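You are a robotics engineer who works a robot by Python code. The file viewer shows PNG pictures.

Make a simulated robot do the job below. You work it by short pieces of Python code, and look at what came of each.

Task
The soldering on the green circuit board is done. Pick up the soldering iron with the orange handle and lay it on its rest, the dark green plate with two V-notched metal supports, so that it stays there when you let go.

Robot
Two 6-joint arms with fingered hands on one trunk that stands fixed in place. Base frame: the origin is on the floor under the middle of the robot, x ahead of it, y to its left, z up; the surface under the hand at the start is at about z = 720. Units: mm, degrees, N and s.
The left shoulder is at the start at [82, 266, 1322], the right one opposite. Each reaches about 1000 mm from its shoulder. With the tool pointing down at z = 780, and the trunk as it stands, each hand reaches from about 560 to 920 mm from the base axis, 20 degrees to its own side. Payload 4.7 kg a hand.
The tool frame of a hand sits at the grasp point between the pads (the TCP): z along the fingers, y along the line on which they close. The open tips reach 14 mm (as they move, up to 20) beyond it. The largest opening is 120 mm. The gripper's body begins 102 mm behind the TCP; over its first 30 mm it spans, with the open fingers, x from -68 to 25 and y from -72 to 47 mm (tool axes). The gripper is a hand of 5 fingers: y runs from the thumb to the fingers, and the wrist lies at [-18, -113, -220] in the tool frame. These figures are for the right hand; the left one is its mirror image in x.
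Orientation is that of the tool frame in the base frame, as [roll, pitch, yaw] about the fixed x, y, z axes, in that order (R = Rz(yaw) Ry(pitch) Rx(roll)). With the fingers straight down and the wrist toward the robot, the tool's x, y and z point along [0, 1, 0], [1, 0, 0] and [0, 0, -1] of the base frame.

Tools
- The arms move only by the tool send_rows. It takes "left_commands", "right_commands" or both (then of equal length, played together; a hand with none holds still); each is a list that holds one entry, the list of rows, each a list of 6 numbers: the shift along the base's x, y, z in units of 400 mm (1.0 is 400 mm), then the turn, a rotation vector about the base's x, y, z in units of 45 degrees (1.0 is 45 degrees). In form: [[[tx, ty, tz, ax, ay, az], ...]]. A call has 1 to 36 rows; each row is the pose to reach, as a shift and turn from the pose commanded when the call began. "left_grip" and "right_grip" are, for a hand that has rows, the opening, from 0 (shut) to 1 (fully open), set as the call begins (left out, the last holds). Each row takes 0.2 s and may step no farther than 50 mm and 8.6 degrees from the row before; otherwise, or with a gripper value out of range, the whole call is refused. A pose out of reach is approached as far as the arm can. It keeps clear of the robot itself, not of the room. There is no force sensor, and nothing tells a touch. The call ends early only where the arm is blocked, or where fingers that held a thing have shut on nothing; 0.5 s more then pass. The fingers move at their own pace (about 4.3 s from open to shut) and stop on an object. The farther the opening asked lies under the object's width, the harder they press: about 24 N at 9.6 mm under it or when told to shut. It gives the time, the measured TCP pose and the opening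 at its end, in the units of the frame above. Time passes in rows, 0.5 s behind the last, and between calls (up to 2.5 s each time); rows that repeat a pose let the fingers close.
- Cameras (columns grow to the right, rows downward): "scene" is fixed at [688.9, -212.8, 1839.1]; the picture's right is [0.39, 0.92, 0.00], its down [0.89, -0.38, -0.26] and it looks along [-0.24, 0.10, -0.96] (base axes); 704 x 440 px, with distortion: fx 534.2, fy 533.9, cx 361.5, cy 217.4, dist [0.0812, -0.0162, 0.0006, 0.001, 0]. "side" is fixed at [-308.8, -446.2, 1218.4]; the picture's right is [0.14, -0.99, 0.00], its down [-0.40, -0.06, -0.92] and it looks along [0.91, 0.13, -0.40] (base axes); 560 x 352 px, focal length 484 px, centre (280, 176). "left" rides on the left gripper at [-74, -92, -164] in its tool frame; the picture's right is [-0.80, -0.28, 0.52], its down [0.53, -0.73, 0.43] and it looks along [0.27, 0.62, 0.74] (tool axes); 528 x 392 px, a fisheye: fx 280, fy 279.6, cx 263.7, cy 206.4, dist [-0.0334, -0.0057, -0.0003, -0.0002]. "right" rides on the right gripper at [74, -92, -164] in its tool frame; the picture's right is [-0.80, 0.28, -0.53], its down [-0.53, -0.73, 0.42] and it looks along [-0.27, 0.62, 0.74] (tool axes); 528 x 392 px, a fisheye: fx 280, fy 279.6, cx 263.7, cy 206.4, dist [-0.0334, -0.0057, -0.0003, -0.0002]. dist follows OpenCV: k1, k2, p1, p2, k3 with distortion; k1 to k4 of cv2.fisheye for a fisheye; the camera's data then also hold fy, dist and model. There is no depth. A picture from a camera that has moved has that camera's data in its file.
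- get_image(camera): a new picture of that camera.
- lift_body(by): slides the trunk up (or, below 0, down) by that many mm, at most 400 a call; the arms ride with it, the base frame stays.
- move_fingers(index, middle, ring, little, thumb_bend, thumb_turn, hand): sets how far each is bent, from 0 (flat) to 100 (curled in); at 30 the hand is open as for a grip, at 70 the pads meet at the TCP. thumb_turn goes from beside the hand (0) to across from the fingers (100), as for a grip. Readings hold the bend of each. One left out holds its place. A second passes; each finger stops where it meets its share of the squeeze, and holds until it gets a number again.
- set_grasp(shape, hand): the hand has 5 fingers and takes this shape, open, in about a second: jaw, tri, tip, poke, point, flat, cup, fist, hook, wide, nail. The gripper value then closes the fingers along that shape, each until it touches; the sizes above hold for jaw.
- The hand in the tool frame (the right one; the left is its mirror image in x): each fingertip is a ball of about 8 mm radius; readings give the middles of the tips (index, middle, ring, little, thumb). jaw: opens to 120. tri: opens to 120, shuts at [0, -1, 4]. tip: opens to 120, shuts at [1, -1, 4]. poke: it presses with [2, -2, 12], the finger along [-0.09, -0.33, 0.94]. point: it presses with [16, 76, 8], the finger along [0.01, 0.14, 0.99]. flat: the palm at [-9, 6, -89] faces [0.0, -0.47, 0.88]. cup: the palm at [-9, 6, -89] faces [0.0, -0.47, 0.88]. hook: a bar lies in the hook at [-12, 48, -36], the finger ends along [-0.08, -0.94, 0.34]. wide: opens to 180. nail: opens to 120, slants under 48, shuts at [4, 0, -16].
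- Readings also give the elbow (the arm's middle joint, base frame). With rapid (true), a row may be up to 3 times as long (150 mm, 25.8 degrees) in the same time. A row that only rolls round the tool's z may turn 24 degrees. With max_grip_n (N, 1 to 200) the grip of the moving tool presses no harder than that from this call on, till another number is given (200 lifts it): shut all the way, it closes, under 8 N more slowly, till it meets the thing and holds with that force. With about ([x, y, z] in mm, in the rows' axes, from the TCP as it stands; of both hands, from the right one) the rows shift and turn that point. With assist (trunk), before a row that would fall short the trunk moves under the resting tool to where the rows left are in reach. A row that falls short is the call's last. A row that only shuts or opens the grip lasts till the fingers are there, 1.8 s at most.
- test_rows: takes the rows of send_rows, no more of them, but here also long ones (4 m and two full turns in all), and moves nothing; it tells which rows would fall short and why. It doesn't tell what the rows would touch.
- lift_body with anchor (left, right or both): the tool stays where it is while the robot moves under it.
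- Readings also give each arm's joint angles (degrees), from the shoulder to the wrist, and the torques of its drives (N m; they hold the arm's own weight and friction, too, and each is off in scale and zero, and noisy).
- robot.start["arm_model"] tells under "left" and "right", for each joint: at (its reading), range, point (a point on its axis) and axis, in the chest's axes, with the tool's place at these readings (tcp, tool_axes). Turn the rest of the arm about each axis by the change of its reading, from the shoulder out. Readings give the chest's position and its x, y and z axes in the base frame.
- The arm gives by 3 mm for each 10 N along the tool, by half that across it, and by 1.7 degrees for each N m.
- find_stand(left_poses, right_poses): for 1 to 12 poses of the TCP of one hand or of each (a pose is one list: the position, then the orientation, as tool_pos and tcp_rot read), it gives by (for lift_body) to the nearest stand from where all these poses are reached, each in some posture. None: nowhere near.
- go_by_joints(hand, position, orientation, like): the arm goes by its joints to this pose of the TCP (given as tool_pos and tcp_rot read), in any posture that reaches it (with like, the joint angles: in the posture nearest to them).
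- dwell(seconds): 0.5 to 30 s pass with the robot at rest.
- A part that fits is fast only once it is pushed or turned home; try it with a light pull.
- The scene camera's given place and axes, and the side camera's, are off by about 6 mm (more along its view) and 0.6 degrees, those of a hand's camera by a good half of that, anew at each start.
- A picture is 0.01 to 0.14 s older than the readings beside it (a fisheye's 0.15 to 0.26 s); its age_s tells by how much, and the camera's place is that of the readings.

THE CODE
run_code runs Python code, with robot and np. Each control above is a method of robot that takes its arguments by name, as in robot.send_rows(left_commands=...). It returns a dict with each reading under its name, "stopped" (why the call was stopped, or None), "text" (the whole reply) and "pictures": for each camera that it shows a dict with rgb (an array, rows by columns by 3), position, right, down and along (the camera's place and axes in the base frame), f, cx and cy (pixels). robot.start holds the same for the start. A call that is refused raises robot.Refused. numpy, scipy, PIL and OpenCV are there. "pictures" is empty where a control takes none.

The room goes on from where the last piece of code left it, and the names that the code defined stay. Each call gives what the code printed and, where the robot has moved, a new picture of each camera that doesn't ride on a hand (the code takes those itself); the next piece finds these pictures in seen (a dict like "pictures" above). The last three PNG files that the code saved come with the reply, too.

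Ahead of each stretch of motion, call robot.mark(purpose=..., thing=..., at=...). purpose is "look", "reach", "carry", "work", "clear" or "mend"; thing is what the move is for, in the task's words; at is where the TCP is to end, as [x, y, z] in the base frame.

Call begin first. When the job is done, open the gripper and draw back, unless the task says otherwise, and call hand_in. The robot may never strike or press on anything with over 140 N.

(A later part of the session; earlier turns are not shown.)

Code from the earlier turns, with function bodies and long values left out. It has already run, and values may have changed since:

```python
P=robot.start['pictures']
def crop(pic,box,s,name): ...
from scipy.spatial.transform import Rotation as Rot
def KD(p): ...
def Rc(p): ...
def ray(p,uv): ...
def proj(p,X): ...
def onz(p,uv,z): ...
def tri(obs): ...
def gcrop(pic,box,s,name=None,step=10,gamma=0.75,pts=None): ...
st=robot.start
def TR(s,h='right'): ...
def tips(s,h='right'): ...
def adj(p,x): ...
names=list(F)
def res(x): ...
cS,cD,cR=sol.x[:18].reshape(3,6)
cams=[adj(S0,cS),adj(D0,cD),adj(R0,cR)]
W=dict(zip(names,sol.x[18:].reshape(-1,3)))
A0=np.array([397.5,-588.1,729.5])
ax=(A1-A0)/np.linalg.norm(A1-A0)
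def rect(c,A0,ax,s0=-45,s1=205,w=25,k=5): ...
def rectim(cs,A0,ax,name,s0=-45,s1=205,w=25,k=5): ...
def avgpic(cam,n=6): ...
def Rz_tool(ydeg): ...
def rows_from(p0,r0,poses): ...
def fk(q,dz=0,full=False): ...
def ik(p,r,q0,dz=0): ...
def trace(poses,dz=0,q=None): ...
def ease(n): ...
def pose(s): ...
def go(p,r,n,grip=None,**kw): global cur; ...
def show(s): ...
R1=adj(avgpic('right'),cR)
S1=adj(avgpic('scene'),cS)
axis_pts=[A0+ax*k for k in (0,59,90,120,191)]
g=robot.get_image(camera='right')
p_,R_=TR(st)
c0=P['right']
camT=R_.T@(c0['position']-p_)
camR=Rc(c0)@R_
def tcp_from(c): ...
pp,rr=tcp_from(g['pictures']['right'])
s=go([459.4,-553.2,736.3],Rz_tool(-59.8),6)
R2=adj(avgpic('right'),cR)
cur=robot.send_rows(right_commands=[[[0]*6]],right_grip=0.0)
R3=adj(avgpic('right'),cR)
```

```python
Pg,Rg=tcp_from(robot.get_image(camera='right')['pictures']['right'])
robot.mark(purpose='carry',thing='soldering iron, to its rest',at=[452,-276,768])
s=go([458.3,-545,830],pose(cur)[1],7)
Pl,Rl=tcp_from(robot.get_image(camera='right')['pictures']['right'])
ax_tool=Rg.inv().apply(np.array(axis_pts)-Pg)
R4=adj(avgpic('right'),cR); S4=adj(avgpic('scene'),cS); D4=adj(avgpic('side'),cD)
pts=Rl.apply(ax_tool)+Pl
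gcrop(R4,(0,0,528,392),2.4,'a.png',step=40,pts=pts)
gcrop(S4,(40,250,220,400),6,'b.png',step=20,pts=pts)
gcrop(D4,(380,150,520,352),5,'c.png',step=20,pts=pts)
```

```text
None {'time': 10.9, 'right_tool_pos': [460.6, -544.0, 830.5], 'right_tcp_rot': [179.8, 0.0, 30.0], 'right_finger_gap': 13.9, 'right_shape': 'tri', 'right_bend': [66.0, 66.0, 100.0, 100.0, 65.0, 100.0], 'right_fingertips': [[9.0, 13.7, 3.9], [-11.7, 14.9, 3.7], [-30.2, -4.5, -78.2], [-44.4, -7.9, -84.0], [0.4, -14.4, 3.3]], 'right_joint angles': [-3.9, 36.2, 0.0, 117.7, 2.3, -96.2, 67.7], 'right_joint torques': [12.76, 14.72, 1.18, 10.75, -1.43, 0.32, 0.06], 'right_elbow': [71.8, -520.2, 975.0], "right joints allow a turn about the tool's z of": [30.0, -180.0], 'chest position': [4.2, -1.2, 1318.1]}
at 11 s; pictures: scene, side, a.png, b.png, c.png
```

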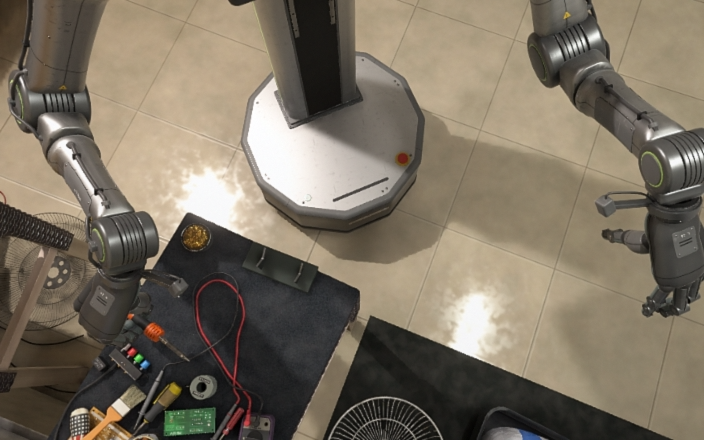

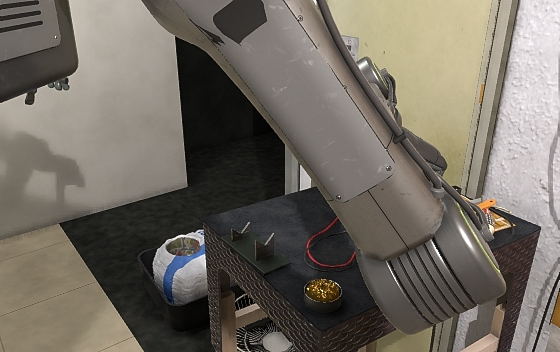

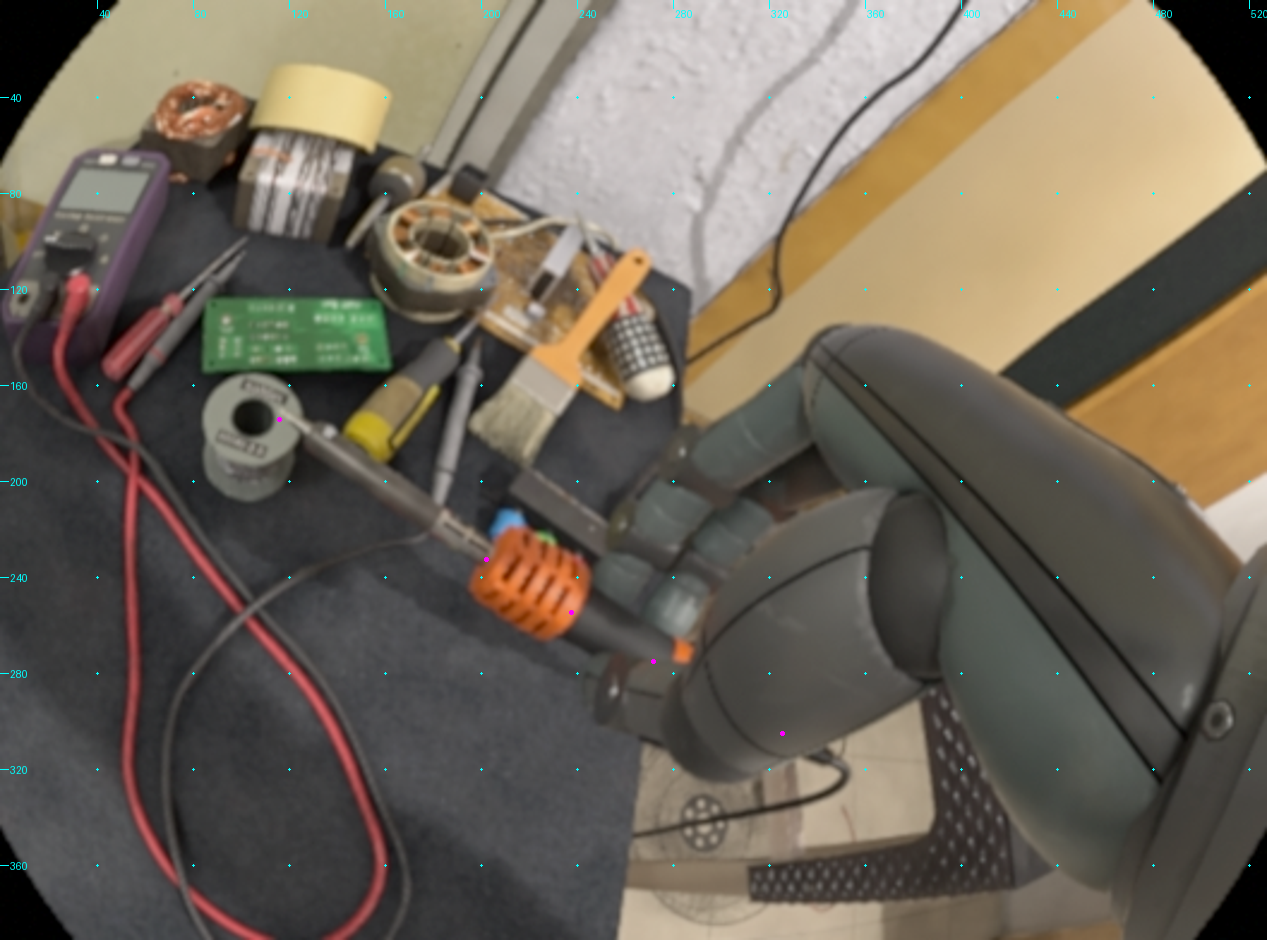

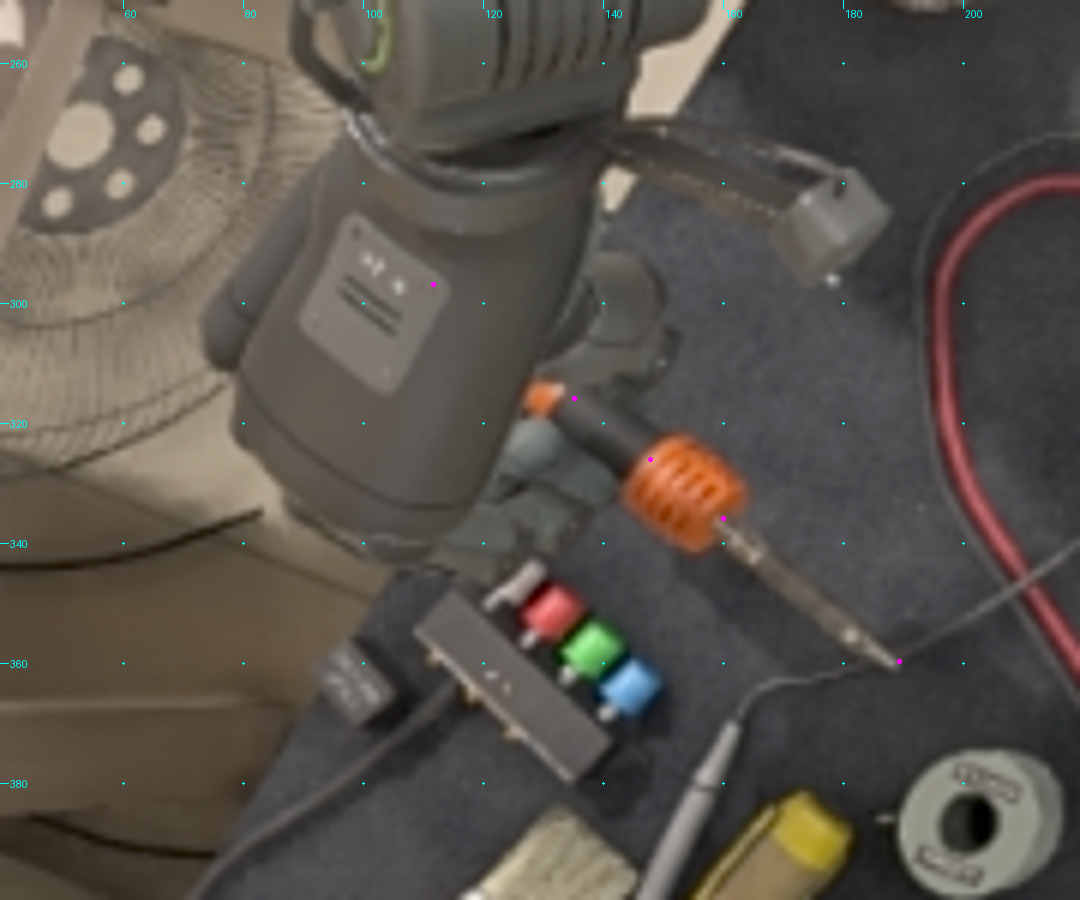

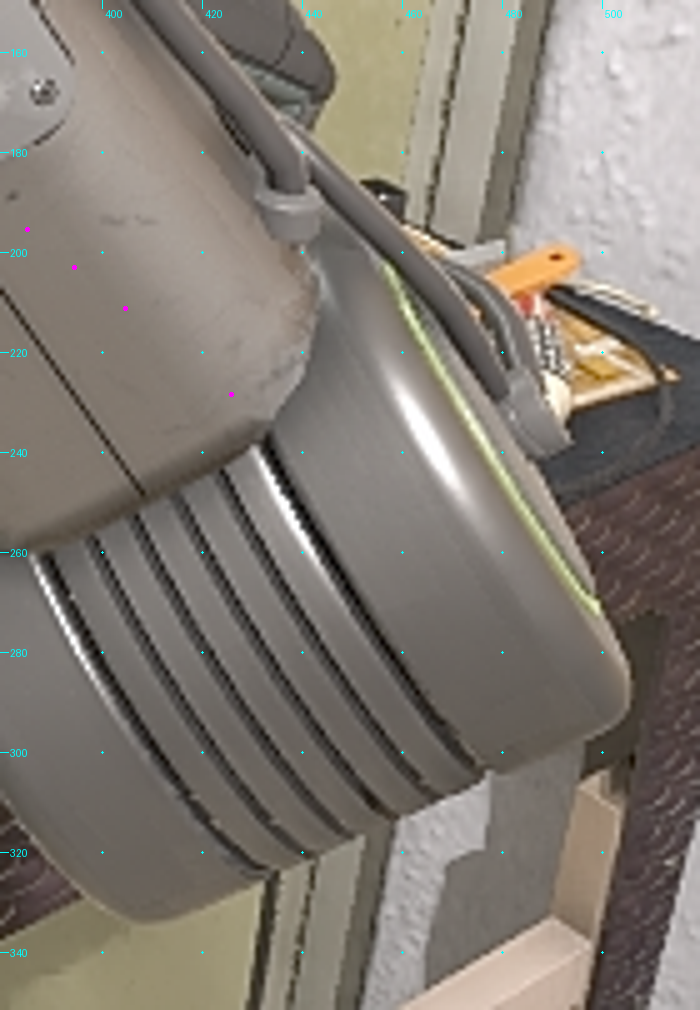

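```python
cu=[(163,375),(160,387),(158,391),(118,391),(118,381),(122,372),(135,360),(150,355),(180,357),(205,361)]
fl=np.array([onz(cams[2],u,3) for u in cu]); print(proj(cams[0],fl).round())
gcrop(cams[0],(90,170,260,330),6,'a.png',step=20,pts=fl)
gcrop(S4,(90,170,260,330),6,'b.png',step=20)
for u in [(443,300),(442,325),(437,350)]:
    o,d=ray(cams[1],u)
    print(u,[( (o+d*t).round().tolist(),proj(cams[2],o+d*t)[0].round().tolist(),proj(cams[0],o+d*t)[0].round().tolist()) for t in (850,870,890,910,930)])
```

```text
[[169. 306.]
 [162. 291.]
 [160. 286.]
 [195. 249.]
 [203. 258.]
 [207. 270.]
 [206. 293.]
 [197. 312.]
 [168. 340.]
 [138. 362.]]
(443, 300) [([353.0, -613.0, 719.0], [214.0, 358.0], [112.0, 290.0]), ([369.0, -617.0, 707.0], [216.0, 351.0], [115.0, 298.0]), ([385.0, -621.0, 695.0], [219.0, 343.0], [117.0, 307.0]), ([400.0, -625.0, 684.0], [221.0, 337.0], [120.0, 315.0]), ([416.0, -629.0, 672.0], [223.0, 330.0], [123.0, 323.0])]
(442, 325) [([329.0, -612.0, 688.0], [202.0, 369.0], [115.0, 281.0]), ([344.0, -616.0, 676.0], [205.0, 362.0], [118.0, 289.0]), ([359.0, -620.0, 663.0], [207.0, 355.0], [121.0, 297.0]), ([375.0, -624.0, 651.0], [209.0, 349.0], [124.0, 305.0]), ([390.0, -627.0, 638.0], [211.0, 342.0], [126.0, 313.0])]
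(437, 350) [([305.0, -604.0, 658.0], [189.0, 377.0], [122.0, 271.0]), ([320.0, -608.0, 645.0], [191.0, 371.0], [124.0, 279.0]), ([334.0, -612.0, 632.0], [193.0, 364.0], [127.0, 287.0]), ([349.0, -616.0, 618.0], [195.0, 358.0], [130.0, 294.0]), ([363.0, -619.0, 605.0], [197.0, 352.0], [133.0, 302.0])]
at 11 s; pictures: a.png, b.png
```

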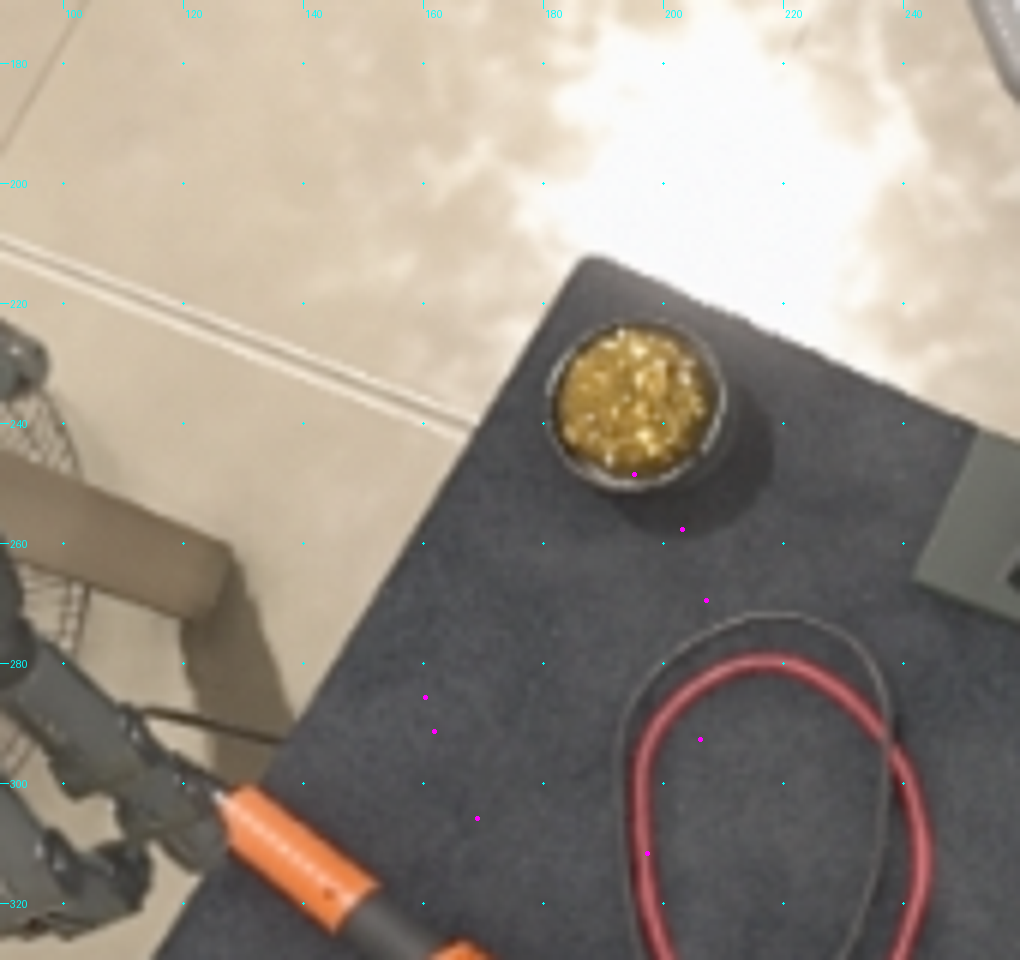

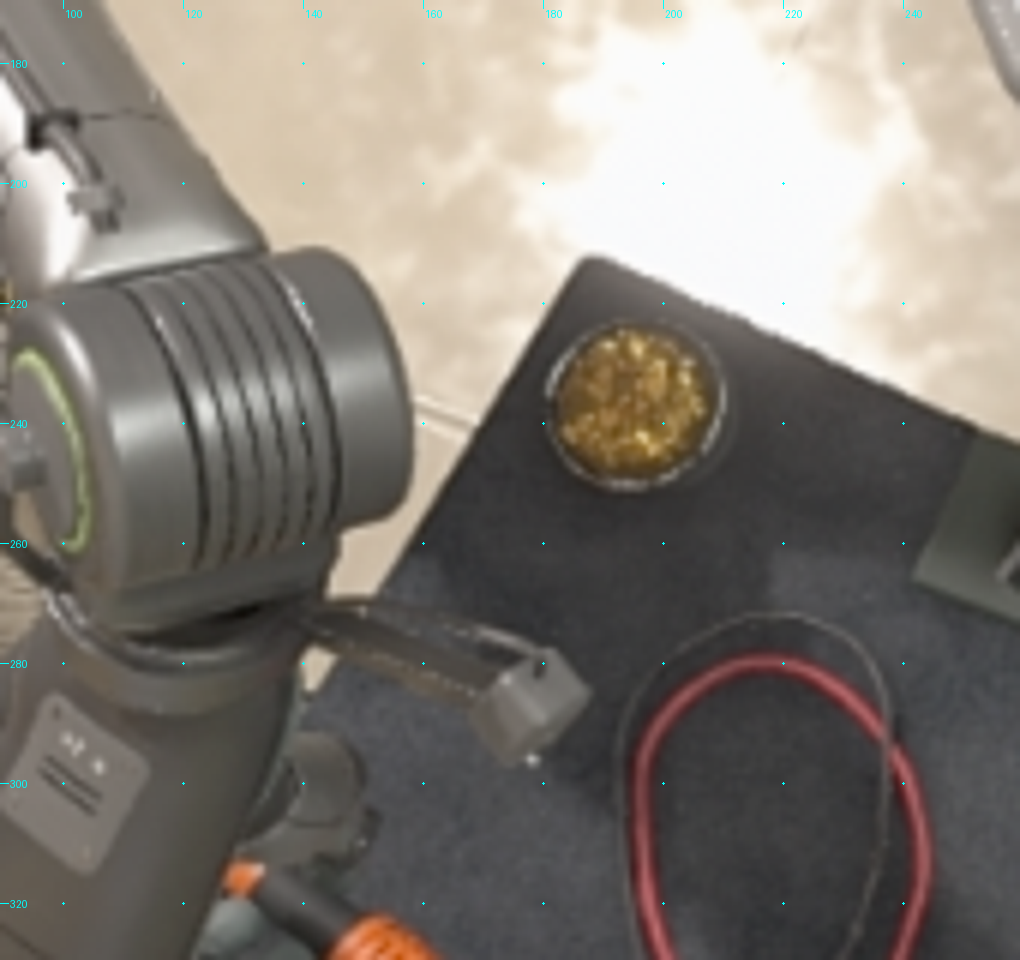

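```python
print(ax_tool.round(1))
a0t=ax_tool[0].copy(); a1t=ax_tool[-1].copy()
a0t[1]=-0.1; a1t[1]=1.0
axt=(a1t-a0t)/np.linalg.norm(a1t-a0t)
rectim([R4,S4],Rl.apply(a0t)+Pl,Rl.apply(axt),'a.png')
seat1=W['V1']+[0,0,13.7]; seat2=W['V2']+[0,0,18.6]
def target(seat1,seat2,s2=105):
    d=(seat2-seat1)/np.linalg.norm(seat2-seat1)
    yh=np.cross(d,[0,0,1.]); yh/=np.linalg.norm(yh)
    r,_=Rot.align_vectors([d,yh],[axt,[0,1,0]],weights=[1000,1])
    return seat2-r.apply(a0t+axt*s2),r
Pt,Rt=target(seat1,seat2); print(Pt,Rt.as_euler('xyz',degrees=True))
p0,r0=pose(cur)
Ph=Pt+[0,0,38]
B=[p0,p0+[55,70,5],Ph+[60,-50,25],Ph]
dv=(Rt*r0.inv()).as_rotvec()
ps=[((1-f)**3*B[0]+3*f*(1-f)**2*B[1]+3*f*f*(1-f)*B[2]+f**3*B[3],Rot.from_rotvec(dv*f)*r0) for f in ease(18)]
for p,r in ps[::2]: print(p.round(),(p+r.apply(a1t)).round(),(p+r.apply(a0t-30*axt)).round())
carry=rows_from(p0,r0,ps)
print(robot.test_rows(right_commands=[rows_from(p0,r0,ps+[(Pt,Rt),(Pt+[0,0,120],Rt)])])['text'])
trace([(Ph,Rt),(Pt,Rt)],q=np.array(cur['right_joint angles']))
```

```text
[[-70.3  -1.8   6. ]
 [-11.3  -1.9   3.6]
 [ 19.6  -2.    2.3]
 [ 49.6  -2.    1.1]
 [120.6  -2.2  -1.8]]
[ 453.45582111 -274.42387845  764.53318934] [-179.96590509    8.21772115   45.53458502]
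[ 462. -542.  831.] [ 567. -482.  832.] [ 375. -592.  824.]
[ 472. -527.  831.] [ 576. -466.  832.] [ 386. -579.  825.]
[ 486. -497.  832.] [ 587. -432.  830.] [ 401. -551.  827.]
[ 497. -453.  831.] [ 596. -385.  827.] [ 414. -511.  829.]
[ 500. -402.  828.] [ 596. -329.  821.] [ 421. -463.  828.]
[ 494. -352.  822.] [ 587. -275.  812.] [ 418. -417.  824.]
[ 481. -312.  815.] [ 570. -232.  803.] [ 407. -380.  819.]
[ 466. -287.  808.] [ 552. -204.  794.] [ 394. -357.  814.]
[ 455. -276.  803.] [ 540. -191.  788.] [ 384. -347.  810.]
right hand would fall short: row 14, 15, 16, 17, 18, 19, 20 (row 14: the arm would meet the robot's body; short by 12.0 mm and 1.0 degrees; no clear posture reaches the last pose from here; it does with the tool turned by [21.0, -21.0, 0.0] degrees about the base axes; with assist the robot looks for a place from which the rows are in reach)
right fingertips at the last pose, as now bent (base frame): [[470.0, -278.0, 879.0], [456.0, -293.0, 882.0], [437.0, -285.0, 965.0], [426.0, -293.0, 973.0], [442.0, -264.0, 881.0]]
[ 453. -274.  803.] [ -4. -18.   0. 120. -45. -87.  26.] 0.0 [  78. -138.  911.]
[ 453. -274.  765.] [ -5. -17.   0. 115. -44. -82.  30.] 0.0 [  66. -145.  908.]
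at 11 s; pictures: scene, side, a.png
```

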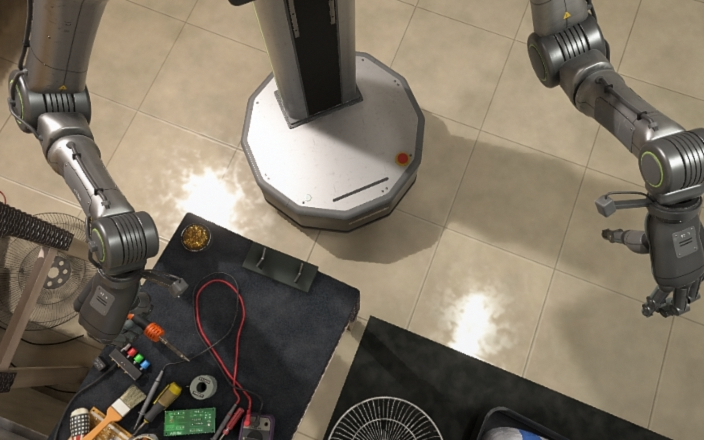

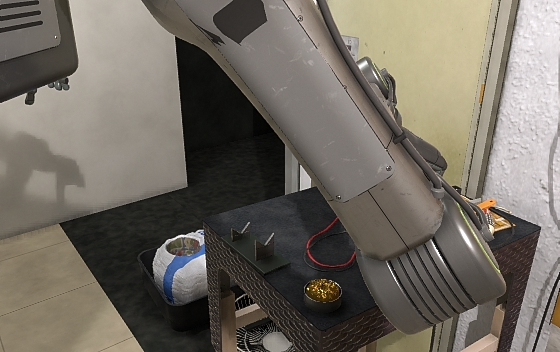

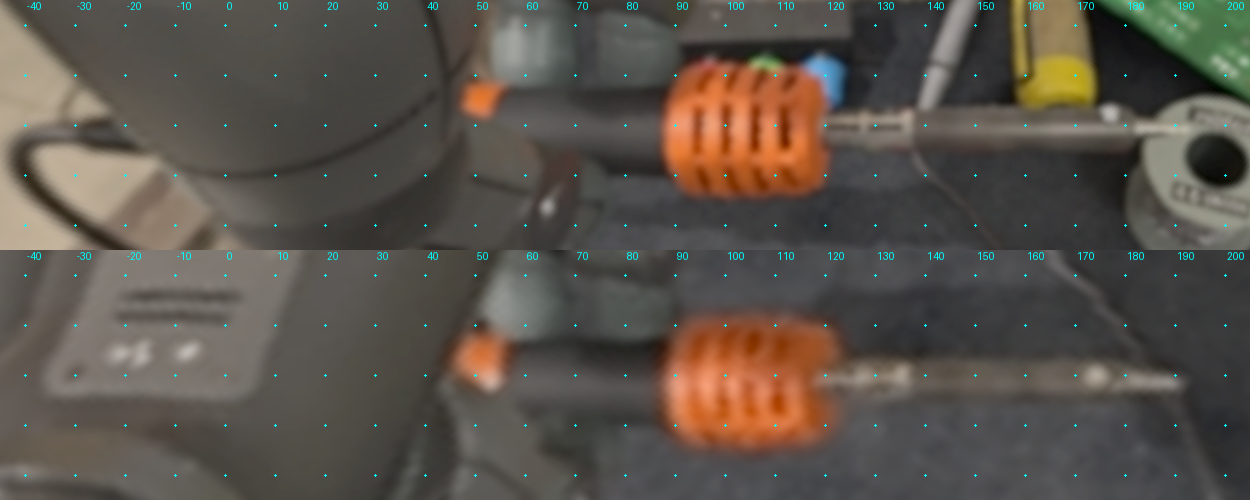

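```python
a0t[1]=-0.9; a1t[1]=0.0; a0t[0]-=0.7; a1t[0]-=0.7
axt=(a1t-a0t)/np.linalg.norm(a1t-a0t)
def target(seat1,seat2,s2=105,roll=0):
    d=(seat2-seat1)/np.linalg.norm(seat2-seat1)
    yh=np.cross(d,[0,0,1.]); yh/=np.linalg.norm(yh)
    r,_=Rot.align_vectors([d,yh],[axt,[0,1,0]],weights=[1000,1])
    r=Rot.from_rotvec(d*np.radians(roll))*r
    return seat2-r.apply(a0t+axt*s2),r
def plan(roll):
    Pt,Rt=target(seat1,seat2,roll=roll)
    Ph=Pt+[0,0,38]
    B=[p0,p0+[55,70,5],Ph+[60,-50,25],Ph]
    dv=(Rt*r0.inv()).as_rotvec()
    ps=[((1-f)**3*B[0]+3*f*(1-f)**2*B[1]+3*f*f*(1-f)*B[2]+f**3*B[3],Rot.from_rotvec(dv*f)*r0) for f in ease(18)]
    return Pt,Rt,ps
for roll in (0,10,15,20,25,30):
    Pt,Rt,ps=plan(roll)
    print('ROLL',roll,Pt.round(1),Rt.as_euler('xyz',degrees=True).round(1),'wrist',(Pt+Rt.apply([-18,-113,-220])).round())
    print(robot.test_rows(right_commands=[rows_from(p0,r0,ps+[(Pt,Rt),(Pt+Rt.apply([0,0,-120]),Rt)])])['text'].split('\n')[0])
    trace([ps[-1],(Pt,Rt)],q=np.array(cur['right_joint angles']))
    print(robot.find_stand(right_poses=[[*Pt,*Rt.as_euler('xyz',degrees=True)]])['text'])
```

```text
ROLL 0 [ 454.6 -274.5  764.4] [-180.     8.2   45.5] wrist [ 384. -186.  985.]
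right hand would fall short: row 14, 15, 16, 17, 18, 19, 20 (row 14: the arm would meet the robot's body; short by 12.0 mm and 1.0 degrees; no clear posture reaches the last pose from here; it does with the tool turned by [15.0, 0.0, -2.0] degrees about the base axes; with assist the robot looks for a place from which the rows are in reach)
[ 455. -275.  802.] [ -4. -18.   0. 120. -45. -87.  26.] 0.0 [  79. -139.  910.]
[ 455. -275.  764.] [ -5. -17.   0. 115. -44. -82.  30.] 0.0 [  68. -146.  908.]
by: None
ROLL 10 [ 454.9 -274.9  764.3] [-169.9    8.1   45.9] wrist [ 414. -213. 1001.]
right hand would fall short: row 18, 19, 20 (row 18: the arm would meet the robot's body; short by 5.0 mm and 0.0 degrees; the last pose is in reach with the trunk moved by 50.0 mm; with assist the robot looks for a place from which the rows are in reach)
[ 455. -275.  802.] [   2.  -10.    0.  119.  -35. -103.   28.] 0.0 [ 118. -194.  899.]
[ 455. -275.  764.] [  0. -10.   0. 114. -33. -97.  32.] 0.0 [ 103. -195.  898.]
by: 100.0
ROLL 15 [ 455.1 -275.1  764.2] [-164.9    8.1   46.1] wrist [ 429. -228. 1006.]
right hand would fall short: row 20 (row 20: joint 5 at its end (1 is at the shoulder); short by 46.0 mm and 0.0 degrees; the last pose is in reach with the trunk moved by 50.0 mm; with assist the robot looks for a place from which the rows are in reach)
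[ 455. -275.  802.] [   5.   -6.    0.  118.  -28. -109.   31.] 0.0 [ 136. -222.  898.]
[ 455. -275.  764.] [   3.   -6.    0.  113.  -28. -103.   34.] 0.0 [ 121. -221.  896.]
by: 0.0
ROLL 20 [ 455.3 -275.3  764.1] [-159.9    8.    46.3] wrist [ 445. -243. 1010.]
right hand would fall short: row 20 (row 20: joint 5 at its end (1 is at the shoulder); short by 76.0 mm and 0.0 degrees; the last pose is in reach with the trunk moved by 100.0 mm; with assist the robot looks for a place from which the rows are in reach)
[ 455. -275.  802.] [   7.   -2.    0.  116.  -22. -115.   34.] 0.0 [ 153. -248.  899.]
[ 455. -275.  764.] [   5.   -3.    0.  111.  -21. -108.   36.] 0.0 [ 137. -246.  896.]
by: 0.0
ROLL 25 [ 455.4 -275.5  763.9] [-154.9    7.9   46.4] wrist [ 460. -258. 1011.]
right hand would fall short: row 12, 13, 14, 15, 16, 17, 18, 20 (row 12: joint 5 at its end (1 is at the shoulder); short by 11.0 mm and 1.0 degrees; the last pose is in reach with the trunk moved by 100.0 mm; with assist the robot looks for a place from which the rows are in reach)
[ 455. -275.  802.] [   9.    1.    0.  114.  -14. -119.   38.] 0.0 [ 168. -273.  901.]
[ 455. -275.  764.] [   7.    1.    0.  109.  -14. -112.   39.] 0.0 [ 153. -269.  898.]
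by: 0.0
ROLL 30 [ 455.6 -275.6  763.7] [-149.8    7.8   46.6] wrist [ 476. -273. 1011.]
right hand would fall short: row 11, 12, 13, 14, 15, 16, 17, 18, 19, 20 (row 11: joint 5 at its end (1 is at the shoulder); short by 22.0 mm and 3.0 degrees; the last pose is in reach with the trunk moved by 100.0 mm; with assist the robot looks for a place from which the rows are in reach)
[ 456. -276.  802.] [  11.    5.    0.  112.   -7. -122.   42.] 0.0 [ 182. -297.  906.]
[ 456. -276.  764.] [   9.    4.    0.  107.   -7. -116.   42.] 0.0 [ 167. -291.  902.]
by: 100.0
at 11 s; pictures: scene, side
```

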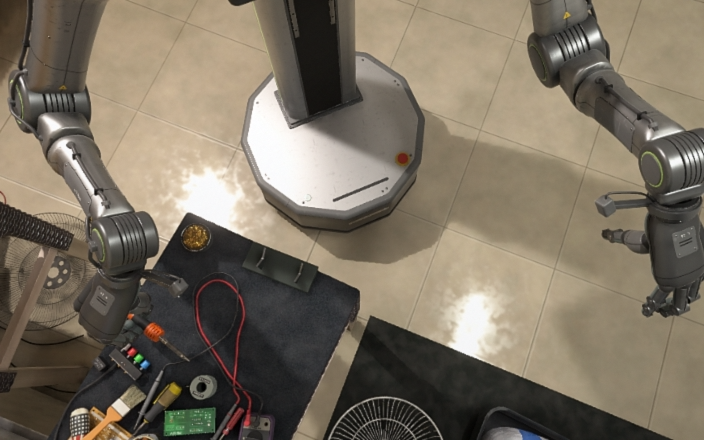

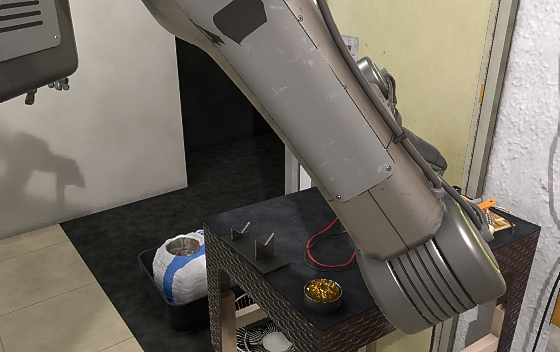

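```python
Pt,Rt,ps=plan(16)
t=robot.test_rows(right_commands=[rows_from(p0,r0,ps+[(Pt,Rt),(Pt+[0,0,50],Rt),([450,-380,880],Rz_tool(-35))])])['text'].split('\n')[0]
print(t)
if 'fall short' not in t:
    robot.mark(purpose='carry',thing='soldering iron, to its rest',at=Pt.round().tolist())
    cur=robot.send_rows(right_commands=[rows_from(p0,r0,ps)]); show(cur)
    Pl,Rl=tcp_from(robot.get_image(camera='right')['pictures']['right']); print(Pl,Rl.as_euler('xyz',degrees=True),ps[-1][0],Rt.as_euler('xyz',degrees=True))
    R5=adj(avgpic('right'),cR); S5=adj(avgpic('scene'),cS); D5=adj(avgpic('side'),cD)
    restpts=np.array([W[k] for k in names[:10]])
    pts=np.vstack([Rl.apply([a0t+axt*k for k in (0,59,90,120,191)])+Pl,restpts])
    gcrop(R5,(0,0,528,392),2.4,'a.png',step=40,pts=pts)
    gcrop(S5,(130,180,370,340),5,'b.png',step=20,pts=pts)
    gcrop(D5,(180,150,460,352),4.5,'c.png',step=20,pts=pts)
```

```text
every row is in reach
None {'time': 15.6, 'right_tool_pos': [453.9, -276.0, 802.4], 'right_tcp_rot': [-163.6, 8.0, 46.2], 'right_finger_gap': 13.8, 'right_shape': 'tri', 'right_bend': [67.0, 67.0, 100.0, 100.0, 65.0, 100.0], 'right_fingertips': [[9.9, 14.0, 3.5], [-10.2, 15.4, 3.6], [-30.2, -4.5, -78.2], [-44.4, -7.9, -84.0], [1.4, -15.3, 3.5]], 'right_joint angles': [4.8, -5.2, 0.0, 118.5, -27.0, -110.8, 31.2], 'right_joint torques': [15.14, -2.38, 1.26, 12.28, -0.71, 0.47, 0.16], 'right_elbow': [138.4, -226.4, 900.0], "right joints allow a turn about the tool's z of": [20.0, -140.0], 'chest position': [4.7, 0.7, 1318.1]}
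[ 455.07772966 -275.40201563  802.69370865] [-163.50943556    8.00526747   46.24012786] [ 455.13763106 -275.1517029   802.15805194] [-163.89473456    8.05196269   46.11532167]
at 16 s; pictures: scene, side, a.png, b.png, c.png
```

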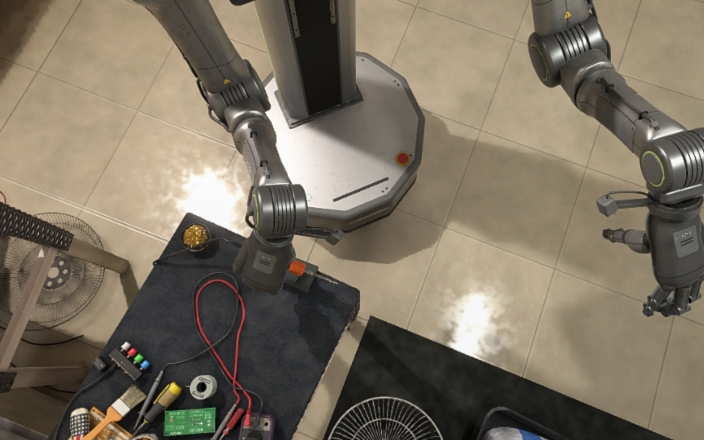

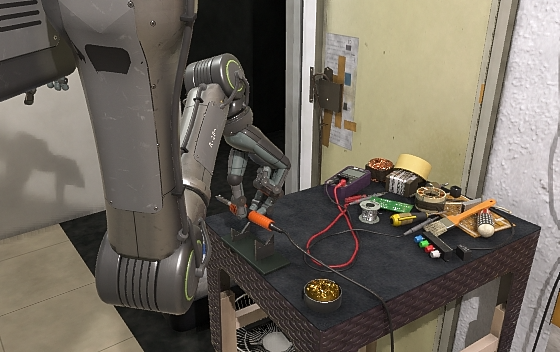

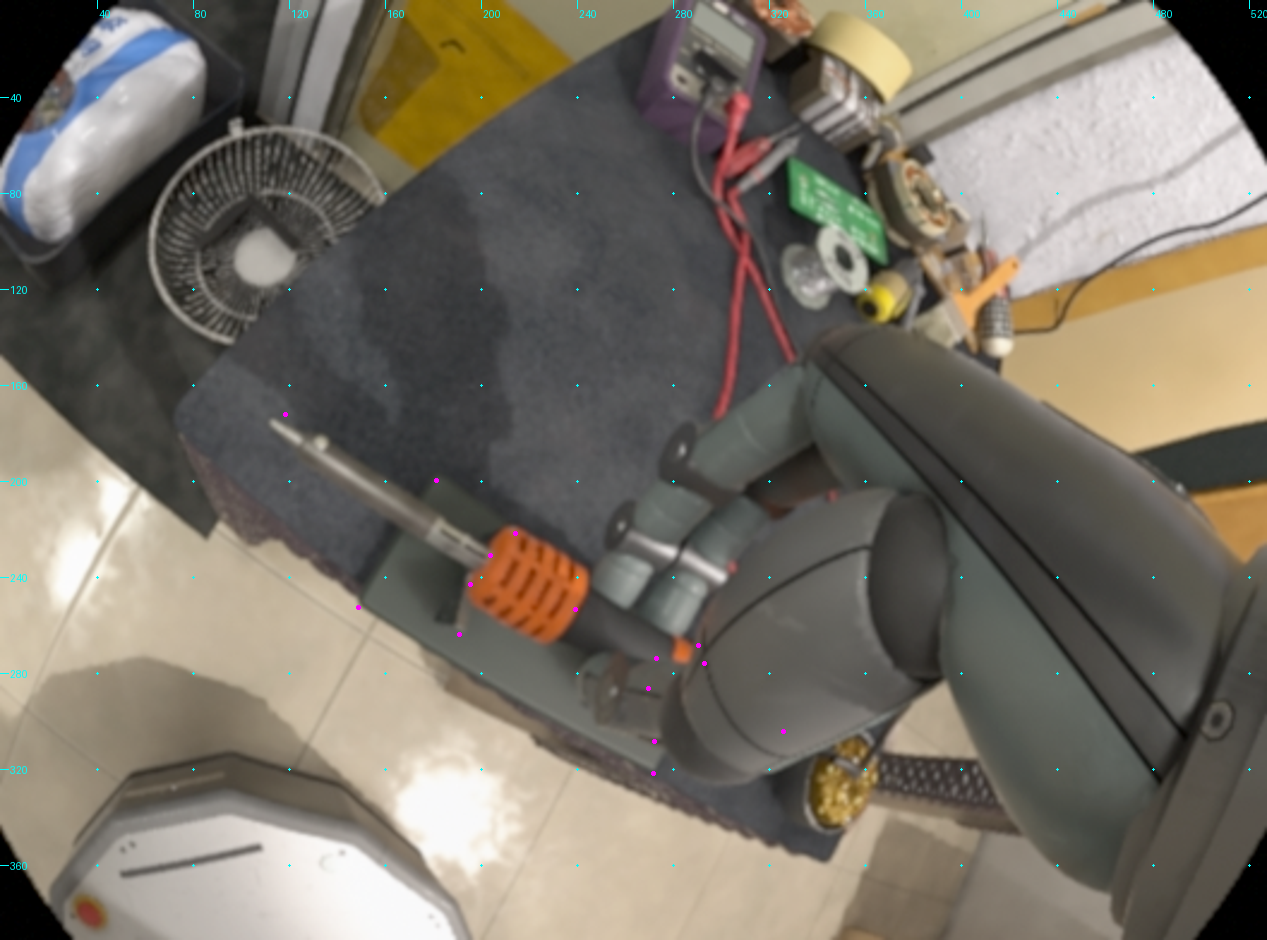

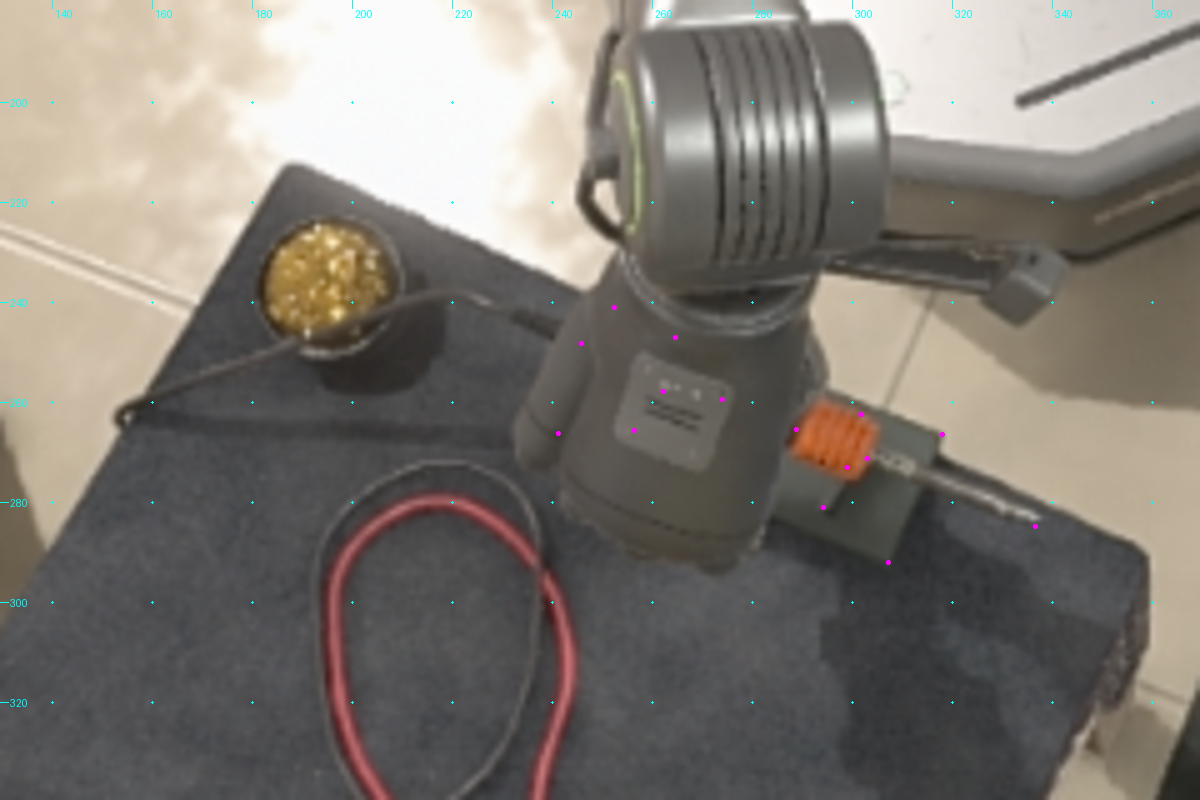

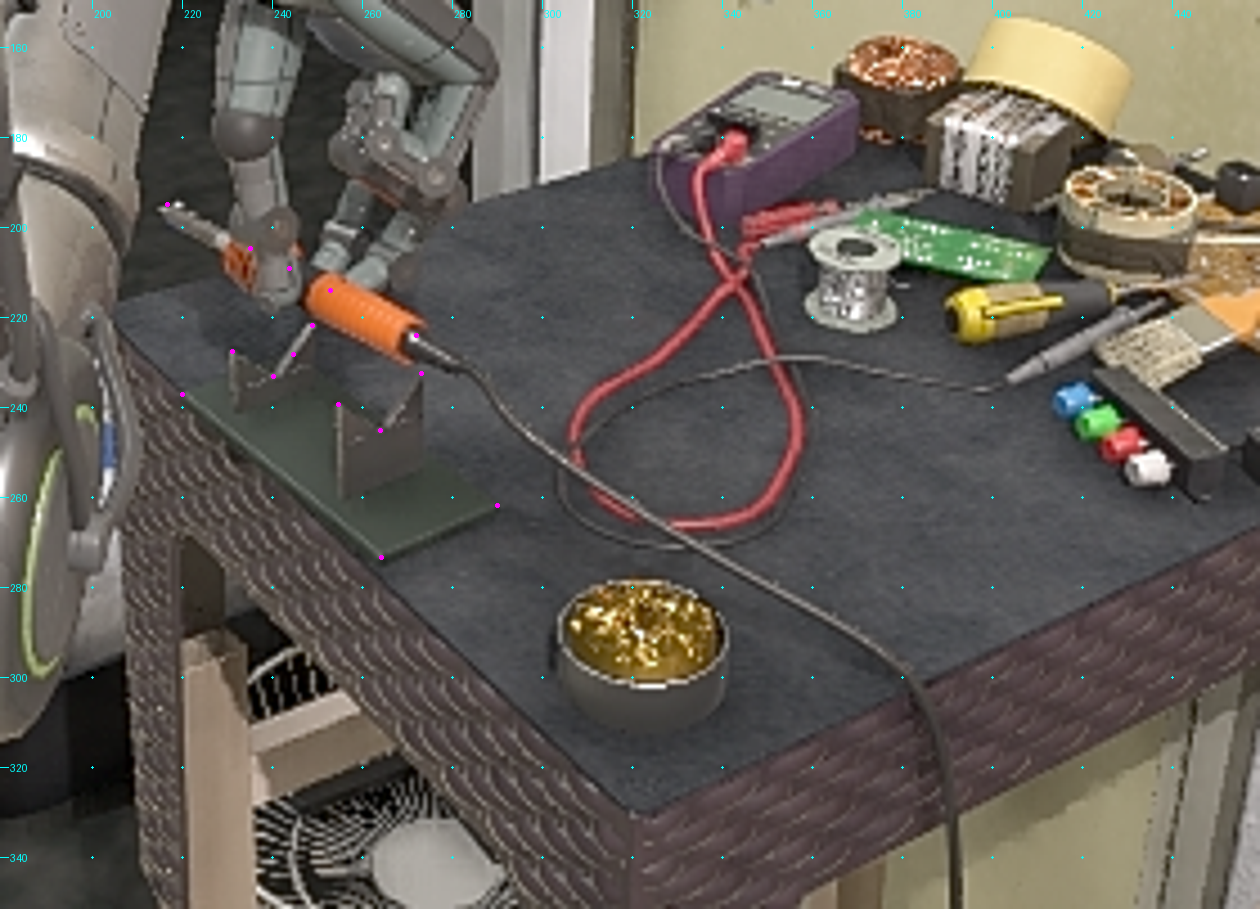

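```python
Aw=Rl.apply(a0t)+Pl; axw=Rl.apply(axt)
rectim([R5,S5,D5],Aw,axw,'a.png')
gcrop(D5,(205,180,305,280),10,'b.png',pts=pts)
gcrop(R5,(100,160,310,335),5.5,'c.png',pts=pts)
for c in (R5,S5,D5):
    n=np.cross(axw,Aw+axw*80-c['position']);n/=np.linalg.norm(n); print(n.round(2))
```

```text
[-0.71  0.67 -0.22]
[-0.7   0.71  0.12]
[-0.51  0.39 -0.77]
at 16 s; pictures: a.png, b.png, c.png
```

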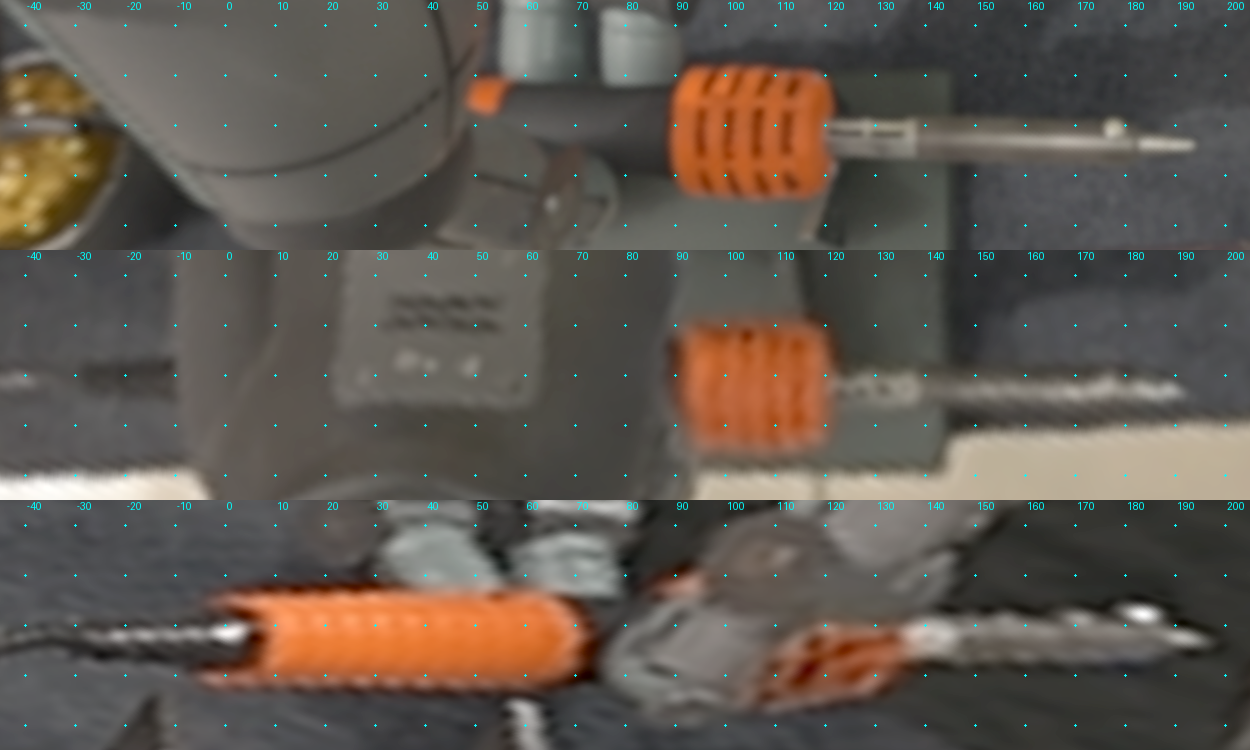

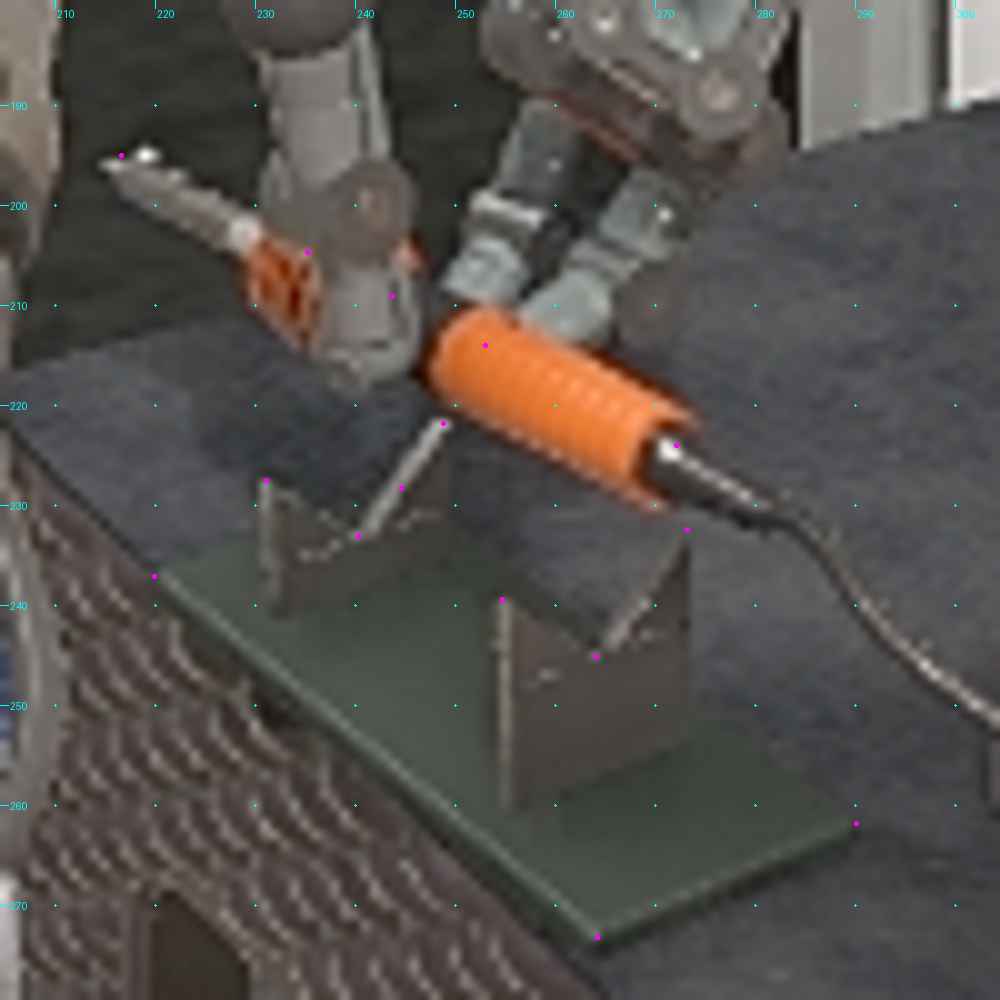

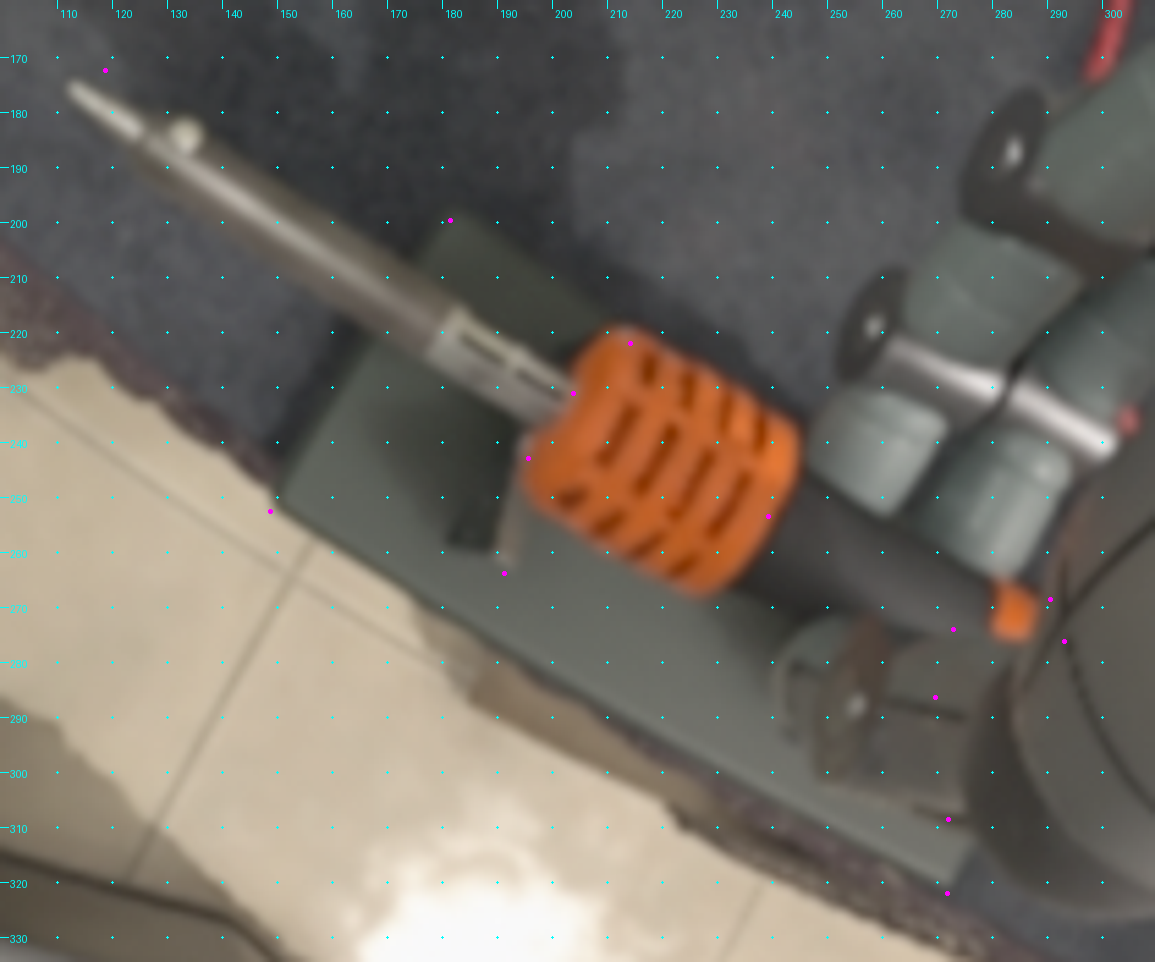

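```python
lat=np.array([-0.707,0.707,0]); up=np.array([0,0,1.])
q25=Aw+axw*25+lat*1.3-2.8*up; q105=Aw+axw*105+lat*2.6-1.4*up
print(q25-seat1,q105-seat2)
axw2=(q105-q25)/np.linalg.norm(q105-q25)
a0t=Rl.inv().apply(q25-25*axw2+0.7*axw2-Pl); axt=Rl.inv().apply(axw2)
Pt,Rt=target(seat1,seat2,roll=16.4); print(Pt,Rt.as_euler('xyz',degrees=True))
dv=(Rt*Rl.inv()).as_rotvec(); d=Pt-Pl
ps=[(Pl+d*np.array([min(1,1.8*f),min(1,1.8*f),f]),Rot.from_rotvec(dv*min(1,1.8*f))*Rl) for f in [.12,.33,.55,.73,.86,.95,1]]
rows=rows_from(Pl,Rl,ps)
t=robot.test_rows(right_commands=[rows])['text'].split('\n')[0]; print(t)
if 'fall short' not in t:
    cur=robot.send_rows(right_commands=[rows]); show(cur)
    Pl,Rl=tcp_from(robot.get_image(camera='right')['pictures']['right']); print(Pl,Rl.as_euler('xyz',degrees=True))
    R6=adj(avgpic('right'),cR); S6=adj(avgpic('scene'),cS); D6=adj(avgpic('side'),cD)
    dd=(seat2-seat1)/np.linalg.norm(seat2-seat1); As=seat2-105*dd
    rectim([R6,S6,D6],As,dd,'a.png')
    gcrop(D6,(205,190,305,290),10,'b.png',pts=restpts)
    gcrop(R6,(100,160,330,355),5,'c.png',pts=restpts)
```

```text
[-0.56857523  0.98341033 35.6594045 ] [-1.95526341  1.64832532 37.16867771]
[ 456.08076285 -277.13685633  766.21823828] [-163.577298      9.04570959   45.1917019 ]
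every row is in reach
None {'time': 17.4, 'right_tool_pos': [455.5, -277.7, 765.1], 'right_tcp_rot': [-163.8, 8.8, 45.1], 'right_finger_gap': 13.8, 'right_shape': 'tri', 'right_bend': [66.0, 67.0, 100.0, 100.0, 65.0, 100.0], 'right_fingertips': [[9.9, 14.0, 3.5], [-10.3, 14.2, 3.1], [-30.2, -4.5, -78.2], [-44.4, -7.9, -84.0], [1.4, -15.3, 3.5]], 'right_joint angles': [3.2, -5.5, 0.0, 113.2, -27.1, -105.1, 34.3], 'right_joint torques': [14.46, -3.05, 1.21, 11.41, -0.89, 0.36, 0.14], 'right_elbow': [125.4, -222.9, 897.2], "right joints allow a turn about the tool's z of": [30.0, -150.0], 'chest position': [4.6, 0.9, 1318.1]}
[ 455.45359792 -278.13313555  765.88625131] [-163.74659712    8.87018845   45.07408524]
at 18 s; pictures: scene, side, a.png, b.png, c.png
```

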